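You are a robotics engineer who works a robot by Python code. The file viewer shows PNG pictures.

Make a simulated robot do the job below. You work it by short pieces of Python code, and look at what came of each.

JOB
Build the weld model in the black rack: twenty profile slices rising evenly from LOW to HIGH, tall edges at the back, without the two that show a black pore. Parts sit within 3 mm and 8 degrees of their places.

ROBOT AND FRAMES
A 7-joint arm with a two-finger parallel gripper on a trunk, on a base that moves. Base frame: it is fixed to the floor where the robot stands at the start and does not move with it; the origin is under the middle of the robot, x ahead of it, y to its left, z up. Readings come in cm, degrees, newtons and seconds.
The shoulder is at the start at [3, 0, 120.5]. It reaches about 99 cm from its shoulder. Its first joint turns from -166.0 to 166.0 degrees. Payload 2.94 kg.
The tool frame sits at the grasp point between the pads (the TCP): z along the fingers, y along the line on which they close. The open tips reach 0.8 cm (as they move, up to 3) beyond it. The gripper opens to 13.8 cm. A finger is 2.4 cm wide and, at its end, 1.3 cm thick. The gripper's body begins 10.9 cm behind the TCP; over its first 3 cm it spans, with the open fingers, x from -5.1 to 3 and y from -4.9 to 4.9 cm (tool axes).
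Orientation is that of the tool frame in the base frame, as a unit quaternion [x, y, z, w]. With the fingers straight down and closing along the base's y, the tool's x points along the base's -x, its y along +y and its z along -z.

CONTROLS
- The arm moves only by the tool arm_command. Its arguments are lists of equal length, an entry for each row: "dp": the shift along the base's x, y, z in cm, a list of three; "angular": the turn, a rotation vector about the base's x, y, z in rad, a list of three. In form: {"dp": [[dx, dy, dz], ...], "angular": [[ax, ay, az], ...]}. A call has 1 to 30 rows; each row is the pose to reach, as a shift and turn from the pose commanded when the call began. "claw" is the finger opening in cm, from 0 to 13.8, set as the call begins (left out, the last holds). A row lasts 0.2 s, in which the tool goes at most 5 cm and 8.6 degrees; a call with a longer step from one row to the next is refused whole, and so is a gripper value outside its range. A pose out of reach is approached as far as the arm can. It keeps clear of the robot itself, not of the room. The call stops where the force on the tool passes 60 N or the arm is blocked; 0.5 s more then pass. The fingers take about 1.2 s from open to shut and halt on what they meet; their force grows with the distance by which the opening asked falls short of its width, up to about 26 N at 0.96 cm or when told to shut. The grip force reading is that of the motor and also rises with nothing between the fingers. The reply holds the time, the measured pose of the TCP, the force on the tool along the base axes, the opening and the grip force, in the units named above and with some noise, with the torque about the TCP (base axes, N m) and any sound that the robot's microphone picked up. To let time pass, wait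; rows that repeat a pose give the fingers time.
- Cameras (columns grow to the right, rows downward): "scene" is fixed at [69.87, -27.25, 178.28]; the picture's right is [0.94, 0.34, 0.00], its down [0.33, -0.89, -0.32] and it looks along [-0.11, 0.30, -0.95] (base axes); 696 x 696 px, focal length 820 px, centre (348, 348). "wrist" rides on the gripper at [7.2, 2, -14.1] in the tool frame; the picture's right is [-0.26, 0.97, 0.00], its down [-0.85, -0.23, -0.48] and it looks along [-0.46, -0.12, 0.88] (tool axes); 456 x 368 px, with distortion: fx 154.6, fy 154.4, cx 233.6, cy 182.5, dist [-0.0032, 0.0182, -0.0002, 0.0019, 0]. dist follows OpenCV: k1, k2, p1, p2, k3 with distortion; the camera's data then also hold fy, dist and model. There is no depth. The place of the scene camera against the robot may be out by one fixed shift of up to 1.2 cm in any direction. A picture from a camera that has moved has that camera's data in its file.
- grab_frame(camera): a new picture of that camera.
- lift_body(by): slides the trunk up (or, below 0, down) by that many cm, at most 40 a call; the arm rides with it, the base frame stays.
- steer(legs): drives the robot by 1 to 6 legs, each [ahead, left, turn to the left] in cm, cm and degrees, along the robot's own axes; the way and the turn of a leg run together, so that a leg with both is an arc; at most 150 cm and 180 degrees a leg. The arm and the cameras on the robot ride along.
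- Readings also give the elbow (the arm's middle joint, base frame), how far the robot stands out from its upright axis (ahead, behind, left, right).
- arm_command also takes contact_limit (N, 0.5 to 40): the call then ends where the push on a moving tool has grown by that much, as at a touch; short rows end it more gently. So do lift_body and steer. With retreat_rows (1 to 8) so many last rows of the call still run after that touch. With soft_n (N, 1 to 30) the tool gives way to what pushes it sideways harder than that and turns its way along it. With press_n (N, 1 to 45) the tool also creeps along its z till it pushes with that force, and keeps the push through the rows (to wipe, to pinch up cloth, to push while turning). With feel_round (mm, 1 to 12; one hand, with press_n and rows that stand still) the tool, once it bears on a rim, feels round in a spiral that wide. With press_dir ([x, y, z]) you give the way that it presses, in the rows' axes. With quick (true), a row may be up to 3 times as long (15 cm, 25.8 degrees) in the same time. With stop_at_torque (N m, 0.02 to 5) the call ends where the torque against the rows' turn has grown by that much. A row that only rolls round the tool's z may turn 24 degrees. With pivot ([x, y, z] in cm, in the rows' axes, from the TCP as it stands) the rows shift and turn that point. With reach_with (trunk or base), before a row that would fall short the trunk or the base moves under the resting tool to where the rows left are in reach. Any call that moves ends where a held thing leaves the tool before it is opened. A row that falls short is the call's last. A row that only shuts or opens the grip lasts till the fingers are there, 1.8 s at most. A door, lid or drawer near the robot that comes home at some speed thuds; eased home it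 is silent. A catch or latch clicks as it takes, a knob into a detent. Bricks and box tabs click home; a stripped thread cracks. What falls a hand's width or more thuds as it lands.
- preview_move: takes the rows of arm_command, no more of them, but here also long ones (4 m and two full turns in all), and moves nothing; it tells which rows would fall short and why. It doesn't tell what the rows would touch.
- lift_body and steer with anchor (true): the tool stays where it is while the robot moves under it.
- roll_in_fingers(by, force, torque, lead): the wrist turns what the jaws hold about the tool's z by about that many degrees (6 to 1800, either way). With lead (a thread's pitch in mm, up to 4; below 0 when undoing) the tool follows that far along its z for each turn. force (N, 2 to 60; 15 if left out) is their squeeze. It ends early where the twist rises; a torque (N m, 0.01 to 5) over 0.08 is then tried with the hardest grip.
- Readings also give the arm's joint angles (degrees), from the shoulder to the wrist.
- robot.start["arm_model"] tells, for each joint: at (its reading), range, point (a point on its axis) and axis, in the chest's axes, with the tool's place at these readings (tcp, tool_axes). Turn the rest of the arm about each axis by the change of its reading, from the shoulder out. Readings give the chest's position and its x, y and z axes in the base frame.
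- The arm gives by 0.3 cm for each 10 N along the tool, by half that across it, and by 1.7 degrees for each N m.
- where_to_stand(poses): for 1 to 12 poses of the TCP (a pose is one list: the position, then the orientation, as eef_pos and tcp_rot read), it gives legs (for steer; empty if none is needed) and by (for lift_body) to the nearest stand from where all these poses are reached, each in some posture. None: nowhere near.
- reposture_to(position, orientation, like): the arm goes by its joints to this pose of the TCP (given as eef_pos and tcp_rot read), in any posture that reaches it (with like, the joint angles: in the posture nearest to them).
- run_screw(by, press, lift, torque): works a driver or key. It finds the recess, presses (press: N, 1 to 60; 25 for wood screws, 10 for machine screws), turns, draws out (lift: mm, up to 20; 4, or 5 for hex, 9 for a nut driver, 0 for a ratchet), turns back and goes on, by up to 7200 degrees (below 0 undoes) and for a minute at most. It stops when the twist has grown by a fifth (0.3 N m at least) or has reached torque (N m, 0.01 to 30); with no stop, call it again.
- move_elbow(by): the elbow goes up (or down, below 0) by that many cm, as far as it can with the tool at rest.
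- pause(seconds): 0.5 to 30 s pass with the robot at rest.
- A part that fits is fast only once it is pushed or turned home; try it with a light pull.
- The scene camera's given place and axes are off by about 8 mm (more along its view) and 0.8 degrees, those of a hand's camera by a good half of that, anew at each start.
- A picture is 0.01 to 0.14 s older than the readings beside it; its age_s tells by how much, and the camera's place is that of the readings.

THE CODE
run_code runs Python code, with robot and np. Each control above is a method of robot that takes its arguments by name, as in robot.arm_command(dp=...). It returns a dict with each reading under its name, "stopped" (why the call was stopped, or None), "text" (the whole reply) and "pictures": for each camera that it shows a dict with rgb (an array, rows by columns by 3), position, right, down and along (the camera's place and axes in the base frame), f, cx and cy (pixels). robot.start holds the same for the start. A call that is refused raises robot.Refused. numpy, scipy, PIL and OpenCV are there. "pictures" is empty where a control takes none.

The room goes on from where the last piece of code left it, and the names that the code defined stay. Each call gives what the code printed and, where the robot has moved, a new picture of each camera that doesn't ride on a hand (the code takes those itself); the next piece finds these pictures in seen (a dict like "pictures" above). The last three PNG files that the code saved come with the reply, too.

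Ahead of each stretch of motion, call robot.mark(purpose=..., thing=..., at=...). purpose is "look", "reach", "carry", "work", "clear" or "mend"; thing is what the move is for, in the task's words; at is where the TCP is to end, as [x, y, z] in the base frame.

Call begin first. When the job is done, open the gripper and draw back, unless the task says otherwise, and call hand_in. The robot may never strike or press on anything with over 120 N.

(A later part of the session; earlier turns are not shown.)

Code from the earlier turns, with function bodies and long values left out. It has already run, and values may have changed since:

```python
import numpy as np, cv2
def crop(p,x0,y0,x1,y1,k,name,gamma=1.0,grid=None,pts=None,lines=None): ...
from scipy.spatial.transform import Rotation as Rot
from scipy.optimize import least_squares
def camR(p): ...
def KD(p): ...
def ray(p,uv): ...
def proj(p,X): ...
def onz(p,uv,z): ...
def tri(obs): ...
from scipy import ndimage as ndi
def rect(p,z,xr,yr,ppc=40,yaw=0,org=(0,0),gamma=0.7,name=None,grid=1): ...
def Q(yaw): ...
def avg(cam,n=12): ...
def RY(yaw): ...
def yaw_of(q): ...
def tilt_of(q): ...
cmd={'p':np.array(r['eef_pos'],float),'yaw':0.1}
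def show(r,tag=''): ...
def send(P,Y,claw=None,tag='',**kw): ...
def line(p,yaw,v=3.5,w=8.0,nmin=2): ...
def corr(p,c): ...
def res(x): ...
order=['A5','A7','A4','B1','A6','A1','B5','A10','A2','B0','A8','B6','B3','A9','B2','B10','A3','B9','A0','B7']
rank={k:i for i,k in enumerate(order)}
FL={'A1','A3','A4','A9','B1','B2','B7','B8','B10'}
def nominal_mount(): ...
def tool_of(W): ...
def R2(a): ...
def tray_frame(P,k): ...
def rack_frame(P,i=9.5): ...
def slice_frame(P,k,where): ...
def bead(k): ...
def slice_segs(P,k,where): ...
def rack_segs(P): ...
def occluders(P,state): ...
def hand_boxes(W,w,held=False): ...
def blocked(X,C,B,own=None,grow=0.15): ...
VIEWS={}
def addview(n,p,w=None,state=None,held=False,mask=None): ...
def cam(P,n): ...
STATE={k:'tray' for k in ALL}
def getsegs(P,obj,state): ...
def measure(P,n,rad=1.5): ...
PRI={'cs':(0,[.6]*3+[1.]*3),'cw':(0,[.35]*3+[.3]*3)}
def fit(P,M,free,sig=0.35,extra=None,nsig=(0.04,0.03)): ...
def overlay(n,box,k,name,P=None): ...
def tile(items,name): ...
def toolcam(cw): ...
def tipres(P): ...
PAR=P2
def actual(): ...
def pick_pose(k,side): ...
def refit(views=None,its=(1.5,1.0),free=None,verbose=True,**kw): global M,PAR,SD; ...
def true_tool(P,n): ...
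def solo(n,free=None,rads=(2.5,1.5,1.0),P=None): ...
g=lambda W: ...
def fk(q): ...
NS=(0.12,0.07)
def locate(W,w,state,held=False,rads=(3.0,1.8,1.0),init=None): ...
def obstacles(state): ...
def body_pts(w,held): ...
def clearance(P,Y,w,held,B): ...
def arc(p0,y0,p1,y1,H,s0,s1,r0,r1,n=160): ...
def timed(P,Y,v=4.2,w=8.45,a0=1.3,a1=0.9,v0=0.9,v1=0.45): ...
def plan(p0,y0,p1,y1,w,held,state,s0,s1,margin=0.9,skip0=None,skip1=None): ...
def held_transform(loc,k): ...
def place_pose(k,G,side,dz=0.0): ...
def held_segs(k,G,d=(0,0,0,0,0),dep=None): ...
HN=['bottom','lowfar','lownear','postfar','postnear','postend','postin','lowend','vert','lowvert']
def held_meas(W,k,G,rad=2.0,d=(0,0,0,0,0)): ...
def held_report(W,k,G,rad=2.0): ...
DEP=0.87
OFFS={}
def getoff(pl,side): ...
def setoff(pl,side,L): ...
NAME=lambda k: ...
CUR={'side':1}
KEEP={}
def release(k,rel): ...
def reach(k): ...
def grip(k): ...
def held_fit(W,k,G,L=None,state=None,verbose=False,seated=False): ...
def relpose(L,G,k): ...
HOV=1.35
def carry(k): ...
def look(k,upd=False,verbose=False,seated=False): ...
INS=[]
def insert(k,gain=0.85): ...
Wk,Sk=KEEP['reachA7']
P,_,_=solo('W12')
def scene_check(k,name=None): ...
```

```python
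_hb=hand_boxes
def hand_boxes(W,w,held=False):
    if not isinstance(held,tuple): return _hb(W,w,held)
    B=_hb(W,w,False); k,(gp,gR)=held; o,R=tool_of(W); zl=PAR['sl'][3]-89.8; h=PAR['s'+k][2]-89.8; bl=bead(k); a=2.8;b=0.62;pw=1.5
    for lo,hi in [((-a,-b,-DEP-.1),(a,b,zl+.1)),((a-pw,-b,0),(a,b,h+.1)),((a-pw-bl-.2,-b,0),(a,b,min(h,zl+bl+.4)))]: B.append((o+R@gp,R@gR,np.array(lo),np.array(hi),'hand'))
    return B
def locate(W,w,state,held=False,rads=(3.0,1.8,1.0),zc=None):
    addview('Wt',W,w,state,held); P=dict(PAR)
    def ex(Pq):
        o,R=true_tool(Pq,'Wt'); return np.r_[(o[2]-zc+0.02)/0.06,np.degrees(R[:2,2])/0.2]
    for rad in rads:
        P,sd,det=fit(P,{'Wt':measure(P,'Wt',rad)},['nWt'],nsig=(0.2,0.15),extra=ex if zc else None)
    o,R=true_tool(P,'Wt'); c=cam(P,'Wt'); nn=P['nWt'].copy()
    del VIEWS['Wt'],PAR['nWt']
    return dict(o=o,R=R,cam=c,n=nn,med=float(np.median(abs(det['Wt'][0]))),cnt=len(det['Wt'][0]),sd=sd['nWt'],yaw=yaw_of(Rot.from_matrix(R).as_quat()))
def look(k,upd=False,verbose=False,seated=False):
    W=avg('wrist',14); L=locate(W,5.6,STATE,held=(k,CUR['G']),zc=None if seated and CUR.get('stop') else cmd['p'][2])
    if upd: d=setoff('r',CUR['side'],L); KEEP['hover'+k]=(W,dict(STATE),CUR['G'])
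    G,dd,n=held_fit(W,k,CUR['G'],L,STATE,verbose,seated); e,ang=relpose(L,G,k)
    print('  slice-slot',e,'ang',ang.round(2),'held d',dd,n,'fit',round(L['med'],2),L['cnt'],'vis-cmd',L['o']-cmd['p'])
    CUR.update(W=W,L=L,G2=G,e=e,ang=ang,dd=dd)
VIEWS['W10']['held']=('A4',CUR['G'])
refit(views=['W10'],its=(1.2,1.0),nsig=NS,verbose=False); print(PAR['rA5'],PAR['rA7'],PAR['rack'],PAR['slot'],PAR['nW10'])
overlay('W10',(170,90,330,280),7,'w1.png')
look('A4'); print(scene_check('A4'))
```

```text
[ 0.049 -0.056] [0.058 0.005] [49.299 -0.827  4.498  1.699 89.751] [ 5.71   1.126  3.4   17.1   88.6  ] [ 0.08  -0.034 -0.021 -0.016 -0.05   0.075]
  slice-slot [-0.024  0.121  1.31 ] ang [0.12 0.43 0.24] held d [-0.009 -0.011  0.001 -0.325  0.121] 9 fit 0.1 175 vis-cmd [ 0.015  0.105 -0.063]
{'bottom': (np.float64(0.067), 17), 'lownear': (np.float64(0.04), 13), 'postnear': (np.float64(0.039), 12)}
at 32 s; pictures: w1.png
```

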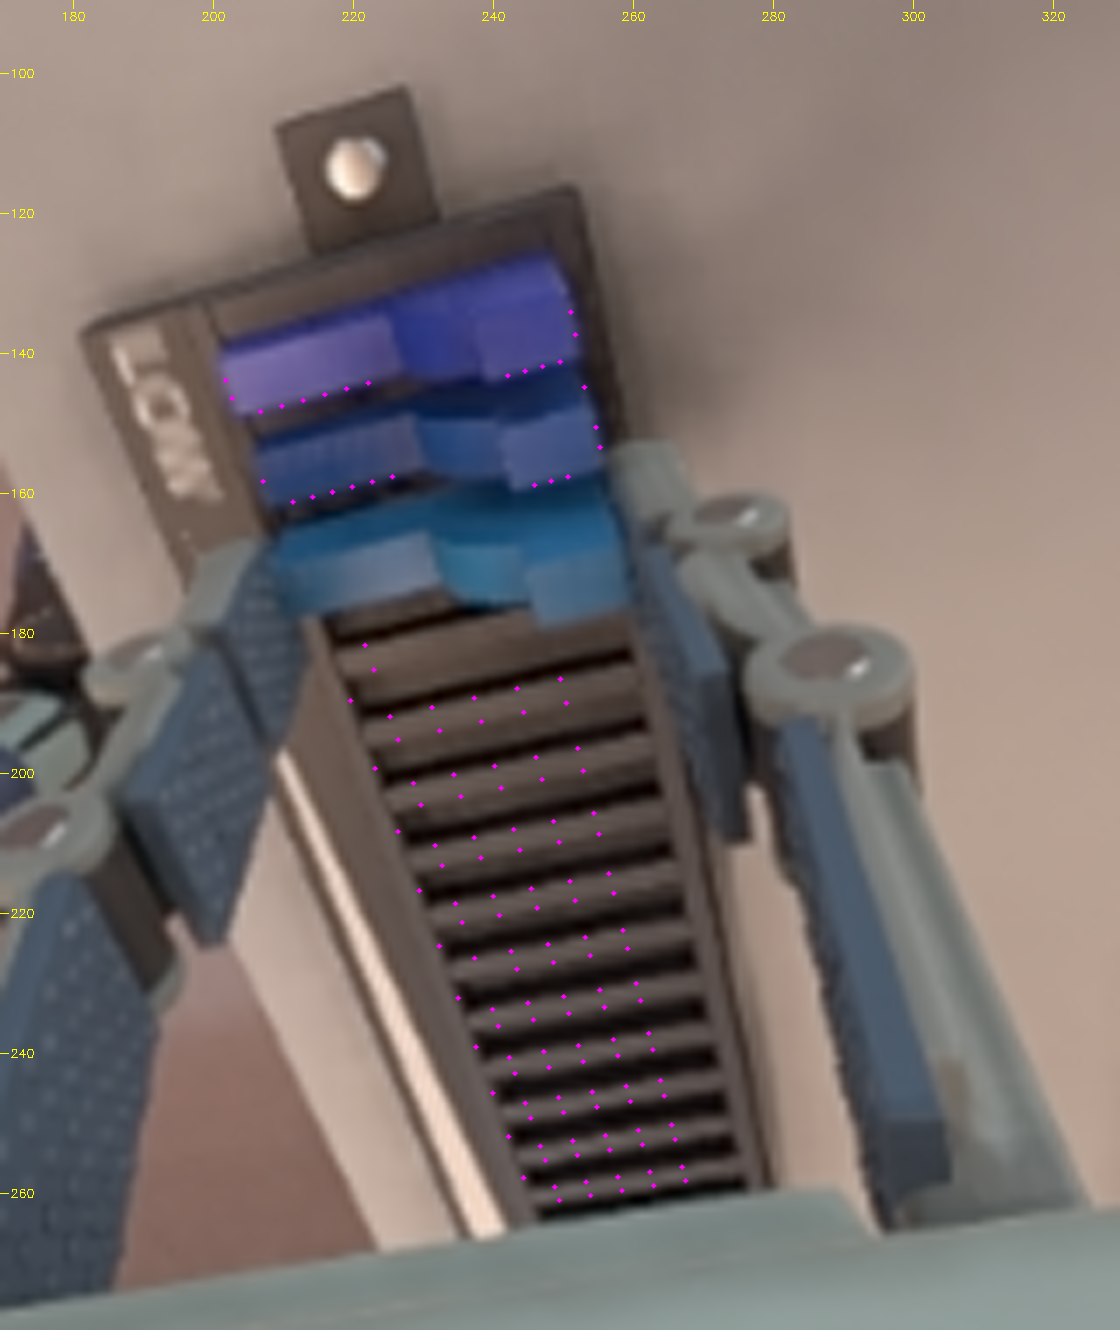

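```python
def nearer(k,h=1.03,gain=0.85):
    e,ang=CUR['e'],CUR['ang']; so,sR=rack_frame(PAR,rank[k])
    t=cmd['p']-gain*(sR@np.array([e[0],e[1],0]))-[0,0,e[2]-h]
    r=send([t],[cmd['yaw']-gain*ang[0]],tag='nearer'); look(k)
def insert(k,gain=0.85):
    e,ang=CUR['e'],CUR['ang']; so,sR=rack_frame(PAR,rank[k])
    assert CUR['L']['med']<0.25 and np.abs(e[:2]).max()<0.35 and abs(ang[0])<1.5 and abs(ang[1])<1.5,'check hover'
    base=cmd['p']-gain*(sR@np.array([e[0],e[1],0])); ty=cmd['yaw']-gain*ang[0]; h=e[2]; v0=CUR['L']['o']-cmd['p']
    zs=[h-z for z in (1.08,0.88,0.68,0.46,0.24,0.08,0.0) if z<h-0.08]
    r=send([base-[0,0,z] for z in zs],[ty]*len(zs),contact_limit=5,tag='insert'); CUR['stop']=r['stopped']
    look(k,seated=True); INS.append((k,CUR['side'],e,v0,CUR['L']['o']-cmd['p'],CUR['e'],r['ft_force'],r['stopped']))
    ok=CUR['e'][2]<0.15 and np.abs(CUR['e'][:2]).max()<0.15 and abs(CUR['dd'][3])<1 and abs(CUR['dd'][1])<0.1
    print('  seated' if ok else '  NOT SEATED'); return ok
nearer('A4'); print(scene_check('A4'))
ok=insert('A4')
crop(CUR['W'],170,120,300,215,10,'w0.png',0.6,10)
```

```text
nearer t 32.5 pos [48.38, 11.51, 94.06] yaw -85.54 tilt [-0.162 -0.006] F [0.1, 0.1, 0.0] w 5.61 ff 12.7 stop None []
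  slice-slot [ 0.019 -0.025  1.062] ang [0.21 0.46 0.17] held d [-0.008 -0.008  0.001 -0.322  0.108] 9 fit 0.1 173 vis-cmd [ 0.035  0.063 -0.032]
{'bottom': (np.float64(0.087), 18), 'lownear': (np.float64(0.073), 11), 'postnear': (np.float64(0.065), 13)}
insert t 34.0 pos [48.27, 11.41, 92.89] yaw -85.54 tilt [-0.156 -0.168] F [0.4, -1.8, 0.3] w 5.61 ff 13.0 stop None []
  slice-slot [ 0.027  0.016 -0.025] ang [0.1  0.62 0.11] held d [-0.012  0.004  0.001 -0.449  0.165] 7 fit 0.11 157 vis-cmd [ 0.057  0.077 -0.056]
  seated
at 34 s; pictures: scene, w0.png
```

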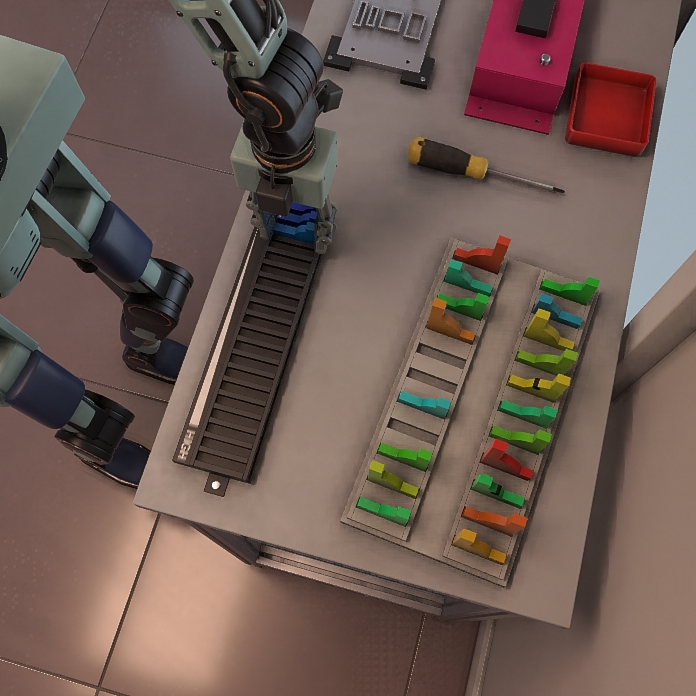

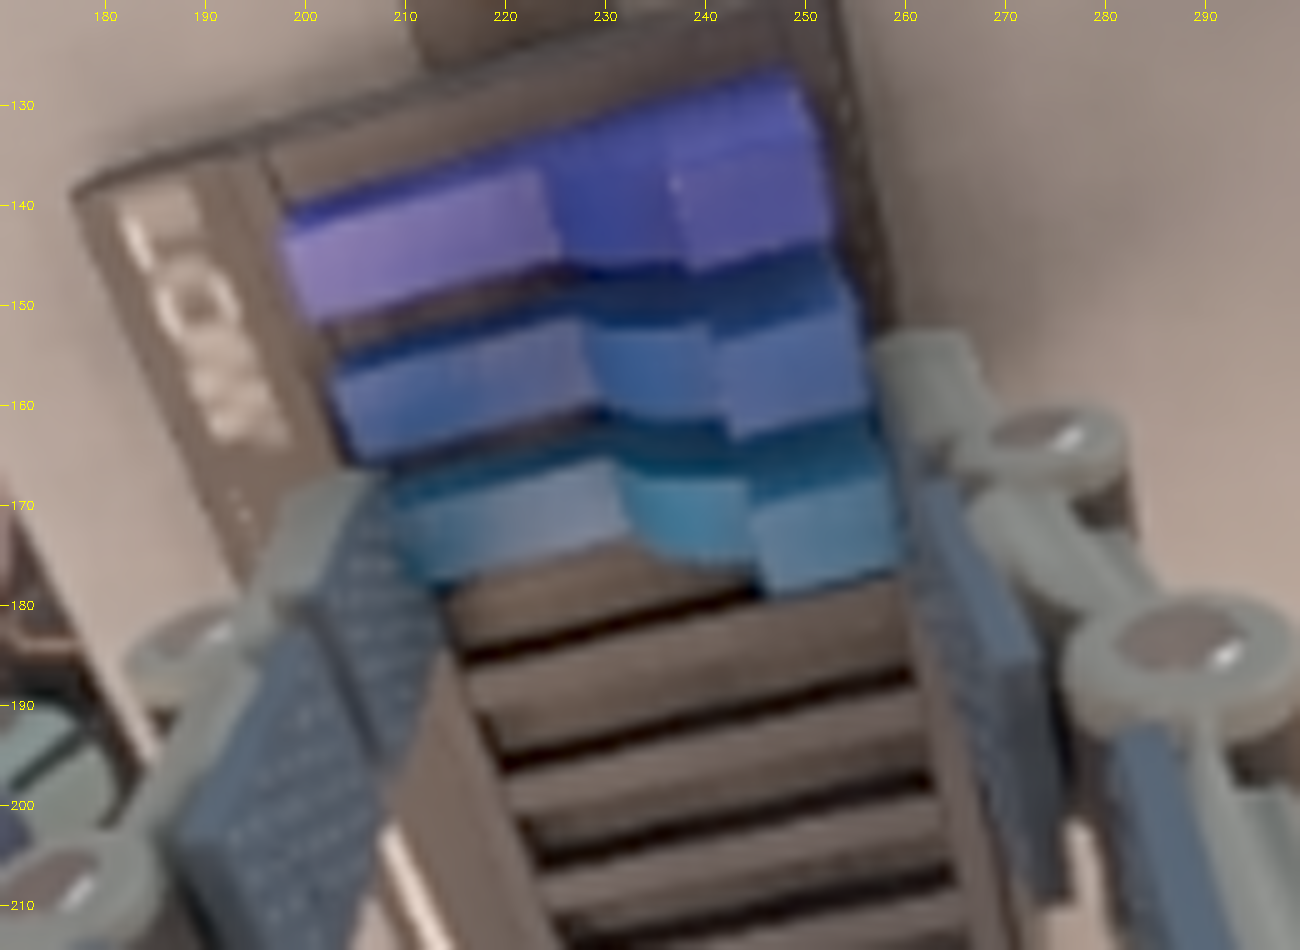

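```python
VB={1:0.0,-1:0.03}
def look(k,upd=False,verbose=False,seated=False):
    W=avg('wrist',14); L=locate(W,5.6,STATE,held=(k,CUR['G']),zc=None if seated and CUR.get('stop') else cmd['p'][2])
    if upd: d=setoff('r',CUR['side'],L); KEEP['hover'+k]=(W,dict(STATE),CUR['G'])
    G,dd,n=held_fit(W,k,CUR['G'],L,STATE,verbose,seated); e,ang=relpose(L,G,k); e[1]+=VB[CUR['side']]
    print('  slice-slot',e,'ang',ang.round(2),'held d',dd,n,'fit',round(L['med'],2),L['cnt'],'vis-cmd',L['o']-cmd['p'])
    CUR.update(W=W,L=L,G2=G,e=e,ang=ang,dd=dd)
def check_rows(P,Y):
    t=robot.preview_move(dp=(np.array(P)-cmd['p']).round(3).tolist()[-30:],angular=[[0,0,float(np.radians(y-cmd['yaw']))] for y in Y][-30:])['text']
    assert 'every row is in reach' in t,t
def reach(k):
    side=CUR['side']; p,y=pick_pose(k,side); of=getoff('t',side)
    p0=cmd['p']+getoff('r',side)[:3]
    Pr,Yr,info=plan(p0,cmd['yaw'],p,y-of[3],7.0,0,STATE,1.0,1.5,margin=0.8)
    f=np.linspace(0,1,len(Pr)+1)[1:,None]; Pr=Pr-(getoff('r',side)[:3]*(1-f)+of[:3]*f); check_rows(Pr,Yr)
    robot.mark(purpose='reach',thing=NAME(k),at=p.tolist())
    r=send(Pr,Yr,tag='reach '+k+str(info)); assert not r['stopped']
    W=avg('wrist',10); L=locate(W,7.03,STATE); KEEP['reach'+k]=(W,dict(STATE)); d=setoff('t',side,L)
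    print('  at pick: err',L['o']-p,round((L['yaw']-y+180)%360-180,2),'vis-cmd',d,'fit',round(L['med'],2),L['cnt'],'joints',r['joint angles'])
    CUR.update(W=W,L=L,k=k); return L
def grip(k):
    side=CUR['side']; p,y=pick_pose(k,side); L=CUR['L']; e=L['o']-p; ey=(L['yaw']-y+180)%360-180
    assert L['med']<0.25 and L['cnt']>60 and np.abs(e).max()<0.45,'check'
    tgt=cmd['p']-0.6*e; ty=cmd['yaw']-0.5*ey
    if abs(e[0])>0.18 or e[2]<-0.15: send([tgt],[ty],tag='centre')
    r=send([tgt]*2,[ty]*2,claw=5.0,tag='close')
    if r['finger_force']<8: r=send([tgt],[ty],tag='close+')
    assert 5.3<r['gripper_width']<5.8 and r['finger_force']>8
    del STATE[k]
    W=avg('wrist',10); L=locate(W,5.6,STATE,held=(k,held_transform(L,k))); G=held_transform(L,k)
    print('  gripped: err',L['o']-p,'G',G[0],'fit',round(L['med'],2),L['cnt'])
    R=G[1]; u=np.array([0,np.sign(R[1,0]),0.]); z=R[:,2]-u*(u@R[:,2]); z/=np.linalg.norm(z)
    G=(G[0]*[1,0,1],np.c_[u,np.cross(z,u),z]); CUR.update(W=W,L=L,G=G,Wg=W)
OFFS[('r',-1)]=np.array([0.035,0.08,-0.04,0.0]); OFFS[('t',-1)]=np.array([0.03,0.02,-0.02,0.0])
release('A4',CUR['e']); reach('B1')
crop(CUR['W'],0,0,456,368,3,'w1.png',0.7,20)
```

```text
open t 34.7 pos [48.27, 11.44, 92.89] yaw -85.54 tilt [-0.156 -0.168] F [-0.3, -1.1, -0.5] w 7.0 ff 0.1 stop None []
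reach B1(np.float64(98.0), 9, 9, 13) t 37.8 pos [80.97, 12.84, 92.91] yaw -91.30 tilt [-0.324  0.004] F [0.1, -0.2, 0.8] w 7.06 ff 0.0 stop None []
  at pick: err [ 0.039  0.053 -0.023] 0.33 vis-cmd [ 0.069  0.073 -0.043  0.329] fit 0.1 193 joints [-18.7, 71.2, -23.4, 41.9, 23.6, 70.4, 93.7]
at 38 s; pictures: scene, w1.png
```

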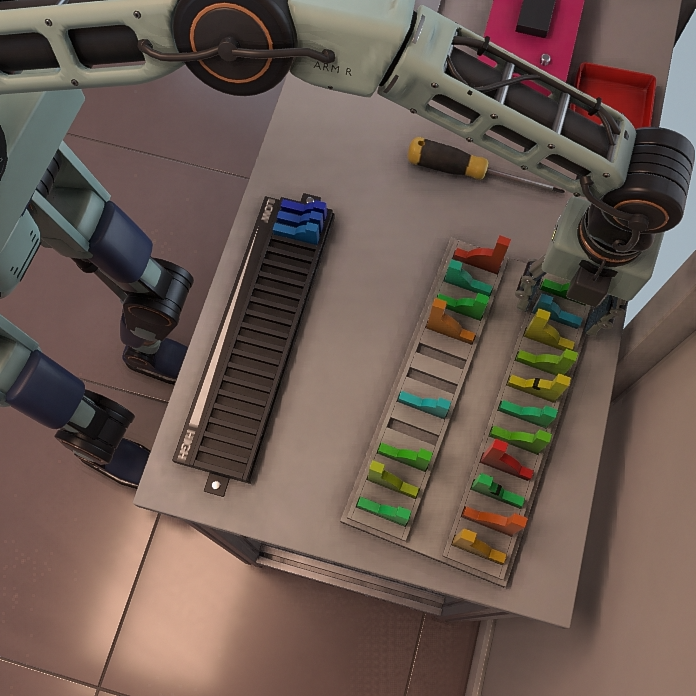

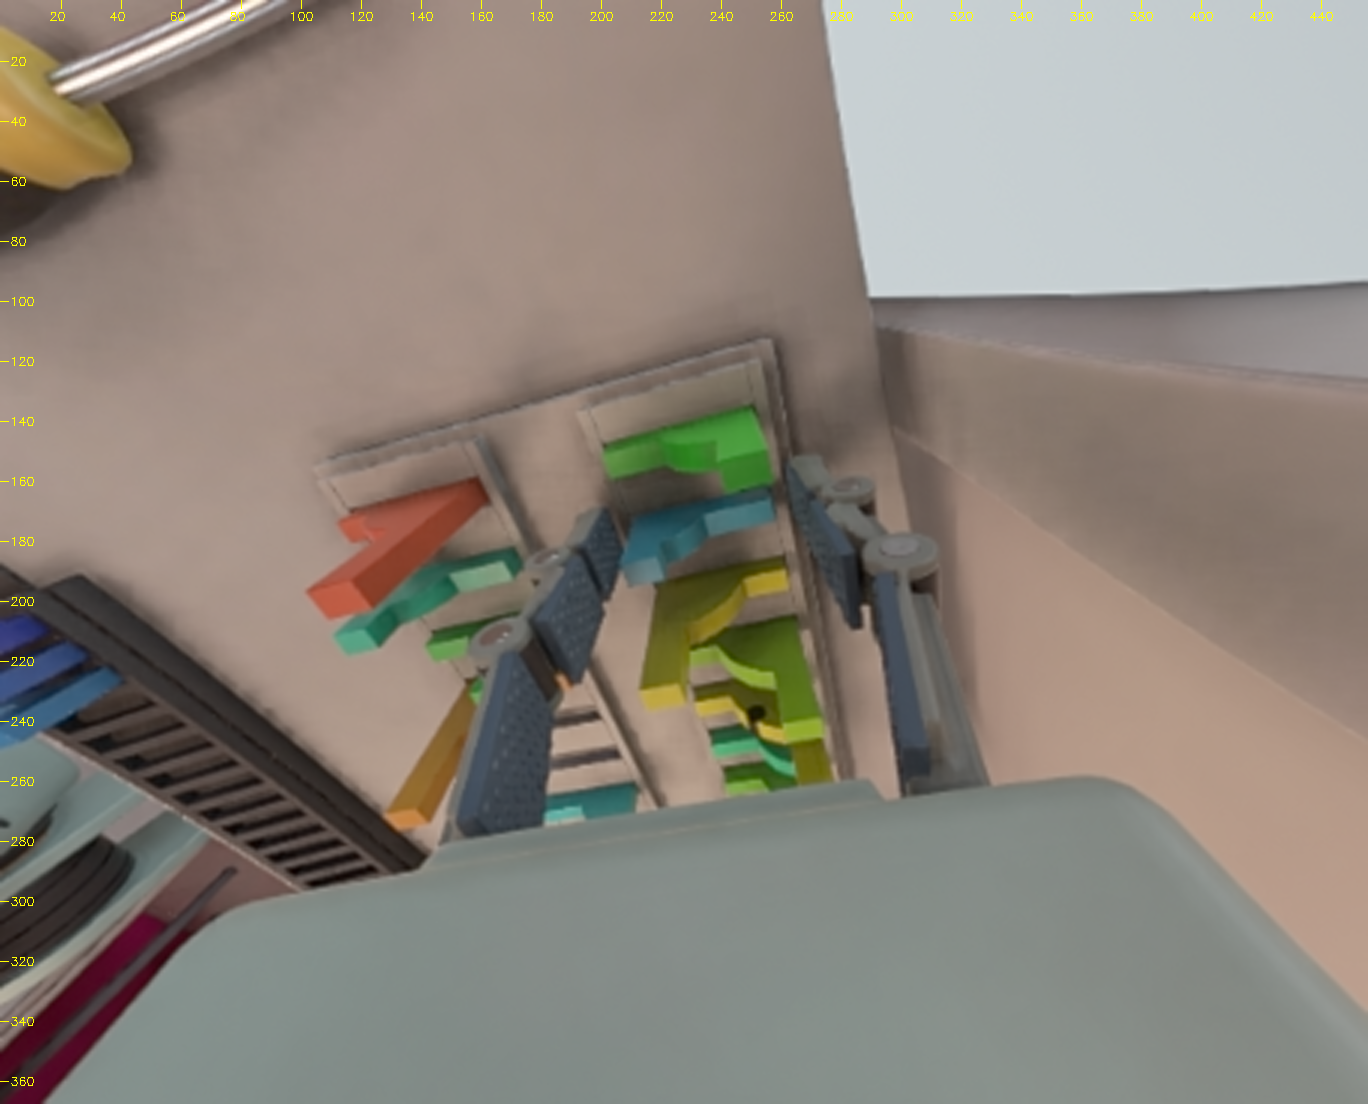

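```python
_plan=plan
def plan(*a,**kw):
    kw['margin']=1.25; return _plan(*a,**kw)
def carry(k):
    side=CUR['side']; s2=-side if k in FL else side; G=CUR['G']; L=CUR['L']
    pp,py=place_pose(k,G,s2,HOV); pp=pp-rack_frame(PAR)[1][:,1]*VB[s2]; of=getoff('r',s2); o0=L['o']-cmd['p']
    Pr,Yr,info=plan(L['o'],cmd['yaw'],pp,py-of[3],5.6,s2,STATE,1.6,0.8)
    f=np.linspace(0,1,len(Pr)+1)[1:,None]; Pr=Pr-(o0*(1-f)+of[:3]*f); check_rows(Pr,Yr)
    robot.mark(purpose='carry',thing=NAME(k)+' to its rack slot'+(', turned so that the tall edge is at the back' if k in FL else ''),at=(pp-[0,0,HOV]).tolist())
    if len(Pr)>30:
        n=len(Pr)-30; r=send(Pr[:n],Yr[:n],tag='lift'); assert not r['stopped']; Pr,Yr=Pr[n:],Yr[n:]
    r=send(Pr,Yr,tag='carry '+k+str(info)); assert not r['stopped']
    CUR['side']=s2; CUR['stop']=None; look(k,True)
def place(k):
    carry(k); print('  scene',scene_check(k))
    if np.abs(CUR['e'][:2]).max()>0.12: nearer(k)
    return insert(k)
grip('B1'); ok=place('B1')
crop(CUR['W'],170,120,300,215,10,'w0.png',0.6,10)
```

```text
close t 38.2 pos [80.98, 12.86, 92.92] yaw -91.70 tilt [-0.244 -0.077] F [-0.2, -0.1, -0.3] w 5.6 ff 11.4 stop None []
  gripped: err [ 0.048  0.081 -0.018] G [-0.431 -0.029  3.133] fit 0.1 189
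carry B1(np.float64(102.6), 4, 9, 27) t 44.1 pos [48.49, 9.91, 94.26] yaw 94.54 tilt [0.162 0.006] F [-0.2, 0.0, 0.7] w 5.6 ff 12.5 stop None []
  slice-slot [0.052 0.013 1.313] ang [ 0.11 -0.19 -0.05] held d [-0.    -0.014 -0.005  0.27   0.015] 11 fit 0.1 256 vis-cmd [ 0.075 -0.008 -0.054]
  scene {'bottom': (np.float64(0.053), 19), 'lownear': (np.float64(0.058), 14), 'postnear': (np.float64(0.044), 14)}
insert t 45.8 pos [48.46, 9.8, 92.99] yaw 94.54 tilt [0.162 0.006] F [-0.1, 0.5, 1.0] w 5.6 ff 13.3 stop None []
  slice-slot [0.047 0.019 0.017] ang [ 0.07 -0.06 -0.15] held d [-0.     0.002  0.004  0.11   0.005] 7 fit 0.1 246 vis-cmd [ 0.106 -0.005 -0.046]
  seated
at 46 s; pictures: scene, w0.png
```

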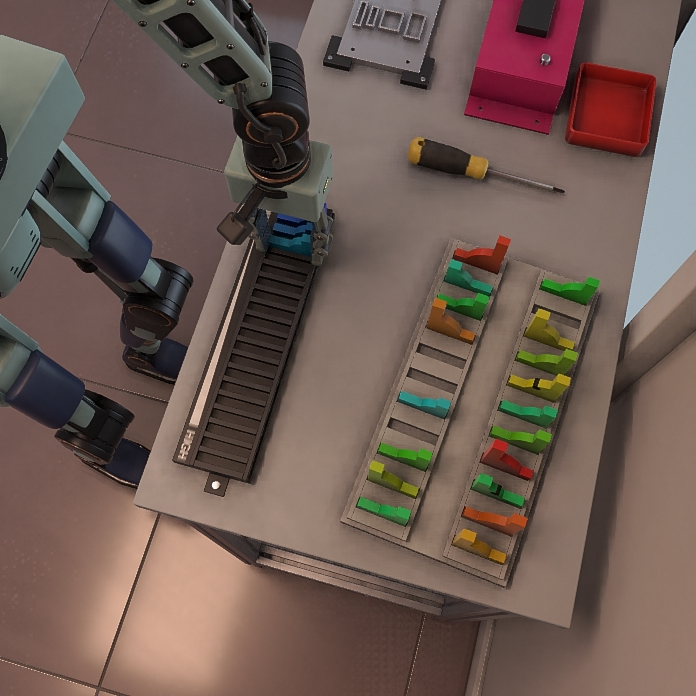

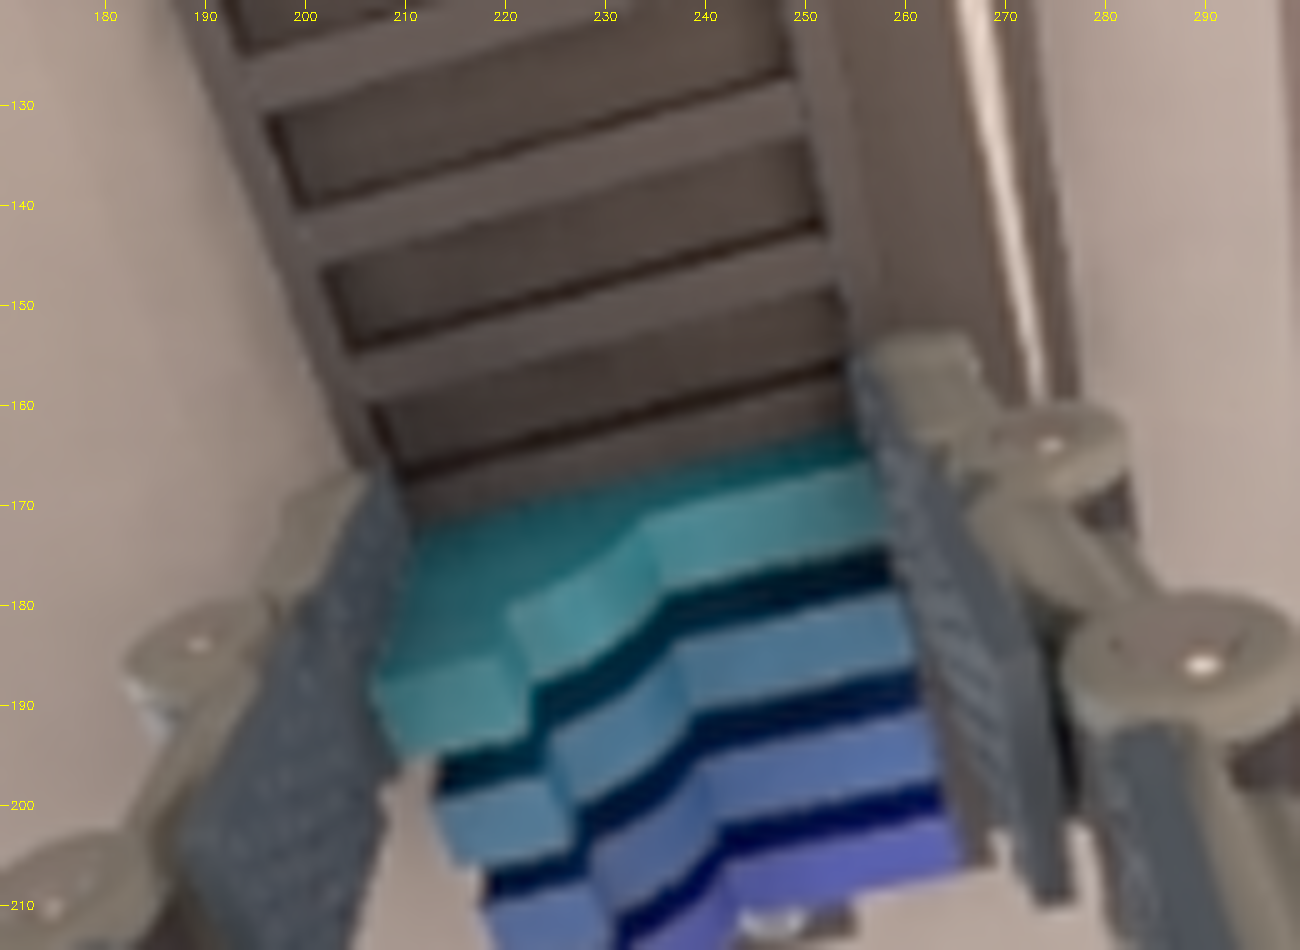

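```python
VB[-1]=0.02; UFF=0.03
def insert(k,gain=0.9):
    e,ang=CUR['e'],CUR['ang']; so,sR=rack_frame(PAR,rank[k])
    assert CUR['L']['med']<0.25 and np.abs(e[:2]).max()<0.2 and abs(ang[0])<1.5 and abs(ang[1])<1.5,'check hover'
    base=cmd['p']-(sR@np.array([gain*e[0]+(UFF if e[2]>1.15 else 0.01),gain*e[1],0])); ty=cmd['yaw']-gain*ang[0]; h=e[2]; v0=CUR['L']['o']-cmd['p']
    zs=[h-z for z in (1.08,0.88,0.68,0.46,0.24,0.08,0.0) if z<h-0.08]
    r=send([base-[0,0,z] for z in zs],[ty]*len(zs),contact_limit=5,tag='insert'); CUR['stop']=r['stopped']
    look(k,seated=True); INS.append((k,CUR['side'],e,v0,CUR['L']['o']-cmd['p'],CUR['e'],r['ft_force'],r['stopped']))
    ok=CUR['e'][2]<0.15 and np.abs(CUR['e'][:2]).max()<0.15 and abs(CUR['dd'][3])<1 and abs(CUR['dd'][1])<0.1 and abs(r['ft_force'][2])<6
    print('  seated' if ok else '  NOT SEATED'); return ok
def run(ks):
    for k in ks:
        print('==',k,rank[k]+1)
        prev=order[rank[k]-1]
        if prev not in STATE: release(prev,CUR['e']-[0,VB[CUR['side']],0])
        reach(k); grip(k)
        if not place(k): return False
    return True
try: ok=run(['A6','A1','B5'])
finally: crop(CUR['W'],160,100,310,230,8,'w0.png',0.6,10)
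```

```text
== A6 5
open t 46.3 pos [48.45, 9.8, 93.0] yaw 94.54 tilt [0.162 0.006] F [0.3, 0.0, 0.1] w 7.02 ff 0.2 stop None []
reach A6(np.float64(99.0), 4, 2, 11) t 48.9 pos [69.33, -3.45, 92.8] yaw 88.38 tilt [-0.08   0.082] F [-0.8, 0.4, 0.0] w 7.02 ff 0.1 stop None []
  at pick: err [-0.064 -0.036 -0.041] -0.1 vis-cmd [-0.017 -0.131 -0.067 -0.048] fit 0.11 365 joints [9.1, 47.6, 7.8, 87.5, -8.0, 45.6, -86.5]
close t 49.7 pos [69.48, -3.41, 92.94] yaw 88.38 tilt [-0.08   0.082] F [0.2, 0.4, 0.6] w 5.6 ff 11.3 stop None []
  gripped: err [ 0.023  0.003 -0.025] G [-0.343  0.023  3.126] fit 0.18 374
carry A6(np.float64(98.6), 4, 2, 11) t 52.3 pos [48.46, 8.18, 94.29] yaw 94.30 tilt [-0.078 -0.084] F [0.6, 0.2, 0.8] w 5.6 ff 12.9 stop None []
  slice-slot [-0.013 -0.002  1.308] ang [0.   0.04 0.06] held d [ 0.001 -0.019 -0.002  0.114  0.061] 11 fit 0.1 272 vis-cmd [ 0.038 -0.002 -0.078]
  scene {'bottom': (np.float64(0.052), 22), 'lownear': (np.float64(0.026), 11), 'postnear': (np.float64(0.019), 12)}
insert t 54.0 pos [48.38, 8.22, 93.02] yaw 94.30 tilt [-0.078 -0.084] F [-1.0, 0.2, 0.6] w 5.6 ff 12.6 stop None []
  slice-slot [-0.029  0.021  0.064] ang [-0.08  0.05  0.01] held d [ 0.001 -0.013  0.     0.114  0.003] 7 fit 0.1 255 vis-cmd [ 0.036  0.014 -0.016]
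  seated
== A1 6
open t 54.6 pos [48.37, 8.22, 93.0] yaw 94.30 tilt [-0.078 -0.084] F [0.6, -0.2, 0.6] w 7.05 ff 0.0 stop None []
reach A1(np.float64(99.0), 4, 2, 11) t 57.2 pos [69.99, 13.4, 92.87] yaw 88.70 tilt [-0.004 -0.324] F [0.6, 0.2, 0.2] w 7.01 ff 0.1 stop None []
  at pick: err [ 0.087  0.119 -0.031] 0.26 vis-cmd [ 0.102  0.006 -0.077  0.257] fit 0.1 193 joints [-7.3, 50.4, 9.3, 82.0, -9.9, 48.5, -68.7]
close t 57.8 pos [69.91, 13.31, 92.95] yaw 88.22 tilt [-0.005 -0.324] F [-0.3, 0.4, -0.2] w 5.61 ff 13.1 stop None []
  gripped: err [ 0.041 -0.03  -0.004] G [0.308 0.041 3.147] fit 0.1 182
carry A1(np.float64(100.6), 4, 2, 25) t 63.2 pos [48.62, 6.53, 94.31] yaw -85.38 tilt [-0.162 -0.007] F [0.6, 0.4, -0.2] w 5.61 ff 12.3 stop None []
  slice-slot [-0.052  0.043  1.308] ang [0.4  0.25 0.2 ] held d [-0.002  0.04  -0.    -0.043 -0.011] 9 fit 0.2 226 vis-cmd [ 0.001  0.081 -0.082]
  scene {'bottom': (np.float64(0.11), 21), 'lownear': (np.float64(0.089), 13), 'postnear': (np.float64(0.08), 8)}
insert t 64.9 pos [48.62, 6.36, 92.99] yaw -85.87 tilt [-0.084  0.078] F [0.4, -0.5, 0.0] w 5.61 ff 12.7 stop None []
  slice-slot [-0.001 -0.006 -0.008] ang [-0.17  0.62  0.05] held d [-0.005  0.042 -0.    -0.251  0.04 ] 7 fit 0.11 213 vis-cmd [ 0.024  0.086 -0.089]
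  seated
== B5 7
open t 65.6 pos [48.74, 6.44, 93.09] yaw -85.87 tilt [-0.084  0.078] F [-0.4, -0.5, 0.6] w 7.0 ff 0.2 stop None []
reach B5(np.float64(100.0), 4, 2, 14) t 68.9 pos [80.57, -0.68, 92.97] yaw -91.30 tilt [-0.002 -0.162] F [0.0, -0.5, -0.8] w 7.06 ff 0.1 stop None []
  at pick: err [0.042 0.077 0.002] 0.13 vis-cmd [ 0.091  0.124 -0.03   0.299] fit 0.19 325 joints [-10.0, 67.3, -25.6, 50.9, 25.7, 66.2, 80.0]
close t 69.3 pos [80.57, -0.68, 92.98] yaw -91.78 tilt [-0.165 -0.16 ] F [-0.5, 0.1, -0.5] w 5.6 ff 12.3 stop None []
  gripped: err [0.037 0.068 0.029] G [ 0.292 -0.039  3.178] fit 0.18 312
carry B5(np.float64(99.6), 4, 2, 13) t 72.3 pos [48.83, 4.78, 94.25] yaw -85.87 tilt [0. 0.] F [-0.8, -0.4, -0.8] w 5.6 ff 13.1 stop None []
  slice-slot [ 0.056 -0.024  1.295] ang [-0.26  0.1   0.04] held d [-0.004 -0.006  0.    -0.16   0.036] 9 fit 0.2 266 vis-cmd [ 0.08   0.077 -0.116]
  scene {'bottom': (np.float64(0.089), 20), 'lownear': (np.float64(0.069), 9), 'postnear': (np.float64(0.097), 8)}
insert t 74.0 pos [48.79, 4.8, 93.1] yaw -85.54 tilt [ 0.168 -0.156] F [0.1, -2.4, -0.3] w 5.6 ff 13.1 stop None []
  slice-slot [-0.017  0.007  0.037] ang [ 0.15  0.27 -0.08] held d [-0.007  0.001  0.002 -0.254  0.052] 7 fit 0.11 235 vis-cmd [ 0.083  0.086 -0.081]
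  seated
at 74 s; pictures: scene, w0.png
```

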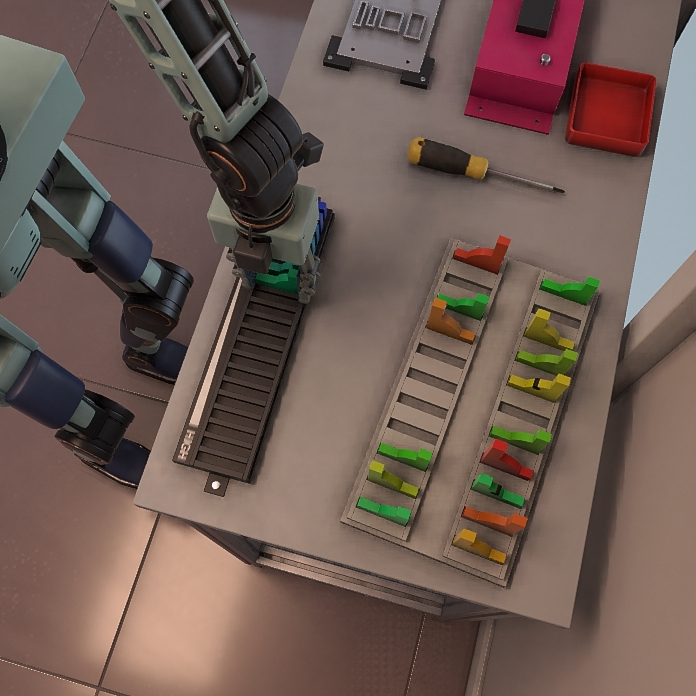

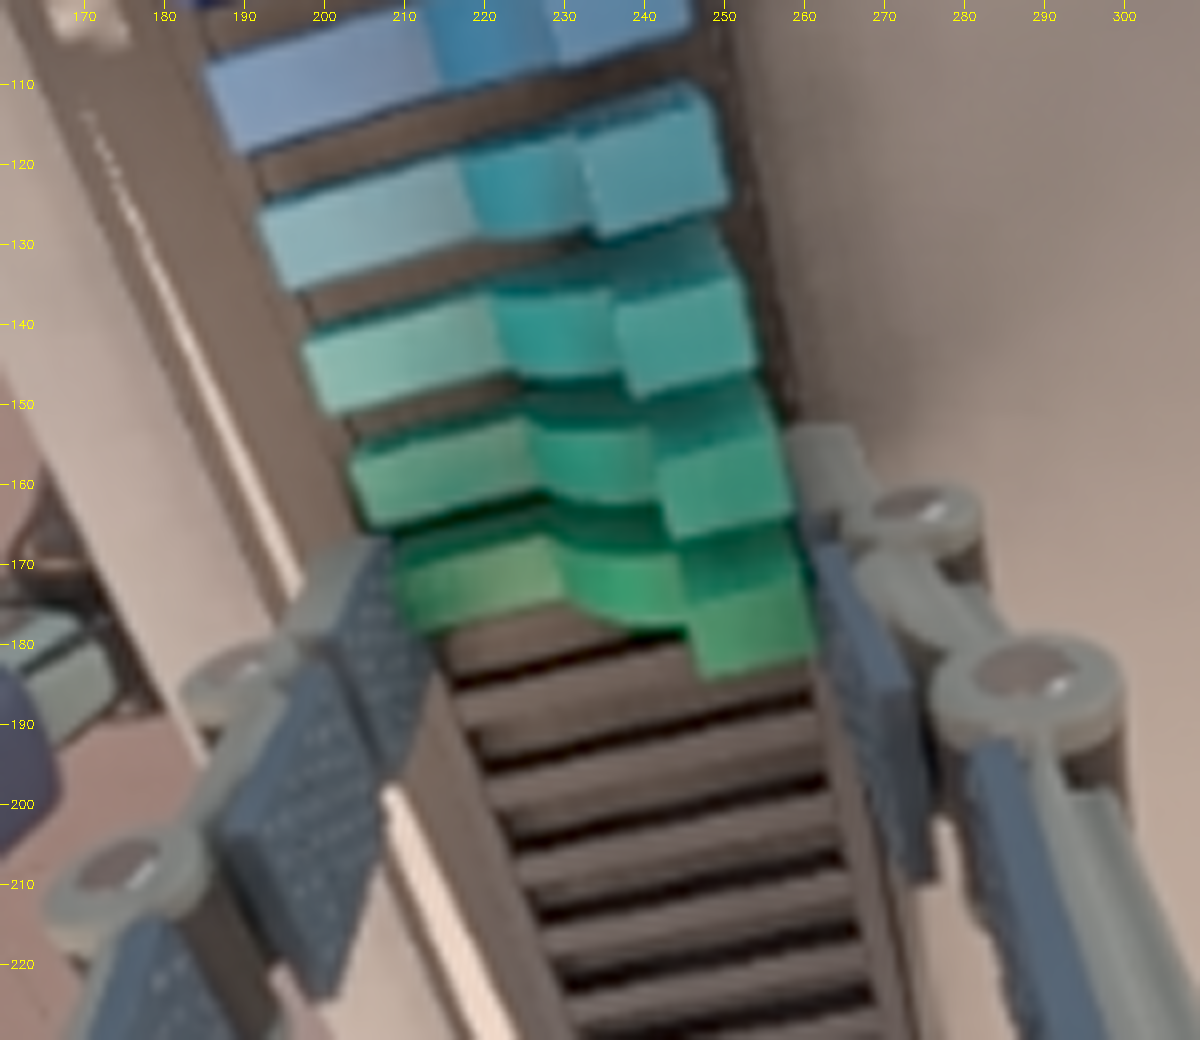

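```python
CUR['e'][1]+=0.04; VB[-1]=0.06
try: ok=run(['A10','A2','B0'])
finally: crop(CUR['W'],160,100,310,230,8,'w0.png',0.6,10)
```

```text
== A10 8
open t 74.5 pos [48.78, 4.78, 92.97] yaw -85.54 tilt [ 0.168 -0.156] F [-0.4, -0.5, 0.5] w 7.04 ff 0.3 stop None []
reach A10(np.float64(101.0), 9, 4, 13) t 77.5 pos [69.18, -16.35, 92.91] yaw -91.62 tilt [-0.082 -0.08 ] F [0.5, -0.1, -0.9] w 7.04 ff 0.1 stop None []
  at pick: err [ 0.014  0.087 -0.021] -0.08 vis-cmd [ 0.084  0.172 -0.052  0.155] fit 0.18 302 joints [-1.2, 53.3, -27.8, 82.2, 28.4, 51.7, 56.8]
close t 78.4 pos [69.07, -16.45, 92.88] yaw -91.62 tilt [-0.082 -0.08 ] F [-0.1, -0.3, -0.8] w 5.6 ff 12.8 stop None []
  gripped: err [-0.068 -0.011 -0.017] G [0.367 0.074 3.132] fit 0.11 295
carry A10(np.float64(101.6), 4, 9, 13) t 81.4 pos [48.92, 2.81, 94.28] yaw -85.70 tilt [ 0.006 -0.162] F [0.5, 0.0, 0.7] w 5.6 ff 13.2 stop None []
  slice-slot [ 0.017 -0.152  1.33 ] ang [-0.19 -0.26  0.02] held d [-0.003 -0.136  0.009  0.232 -0.03 ] 9 fit 0.2 288 vis-cmd [ 0.071  0.063 -0.116]
  scene {'bottom': (np.float64(0.088), 20), 'lownear': (np.float64(0.037), 7), 'postnear': (np.float64(0.054), 9)}
nearer t 82.0 pos [48.97, 3.04, 94.01] yaw -85.22 tilt [-0.071 -0.246] F [-0.1, 0.3, -0.1] w 5.6 ff 13.2 stop None []
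  slice-slot [-0.019  0.021  1.081] ang [ 0.3  -0.24  0.02] held d [-0.006 -0.126  0.008  0.293 -0.044] 8 fit 0.19 290 vis-cmd [ 0.05   0.1   -0.065]
insert t 83.5 pos [48.9, 3.07, 93.03] yaw -85.63 tilt [0.078 0.084] F [-0.5, -0.2, -0.7] w 5.6 ff 12.7 stop None []
  slice-slot [ 0.002  0.033 -0.033] ang [-0.17  0.   -0.09] held d [-0.006 -0.127  0.009  0.015  0.013] 7 fit 0.2 261 vis-cmd [ 0.053  0.135 -0.098]
  NOT SEATED
at 83 s; pictures: scene, w0.png
```

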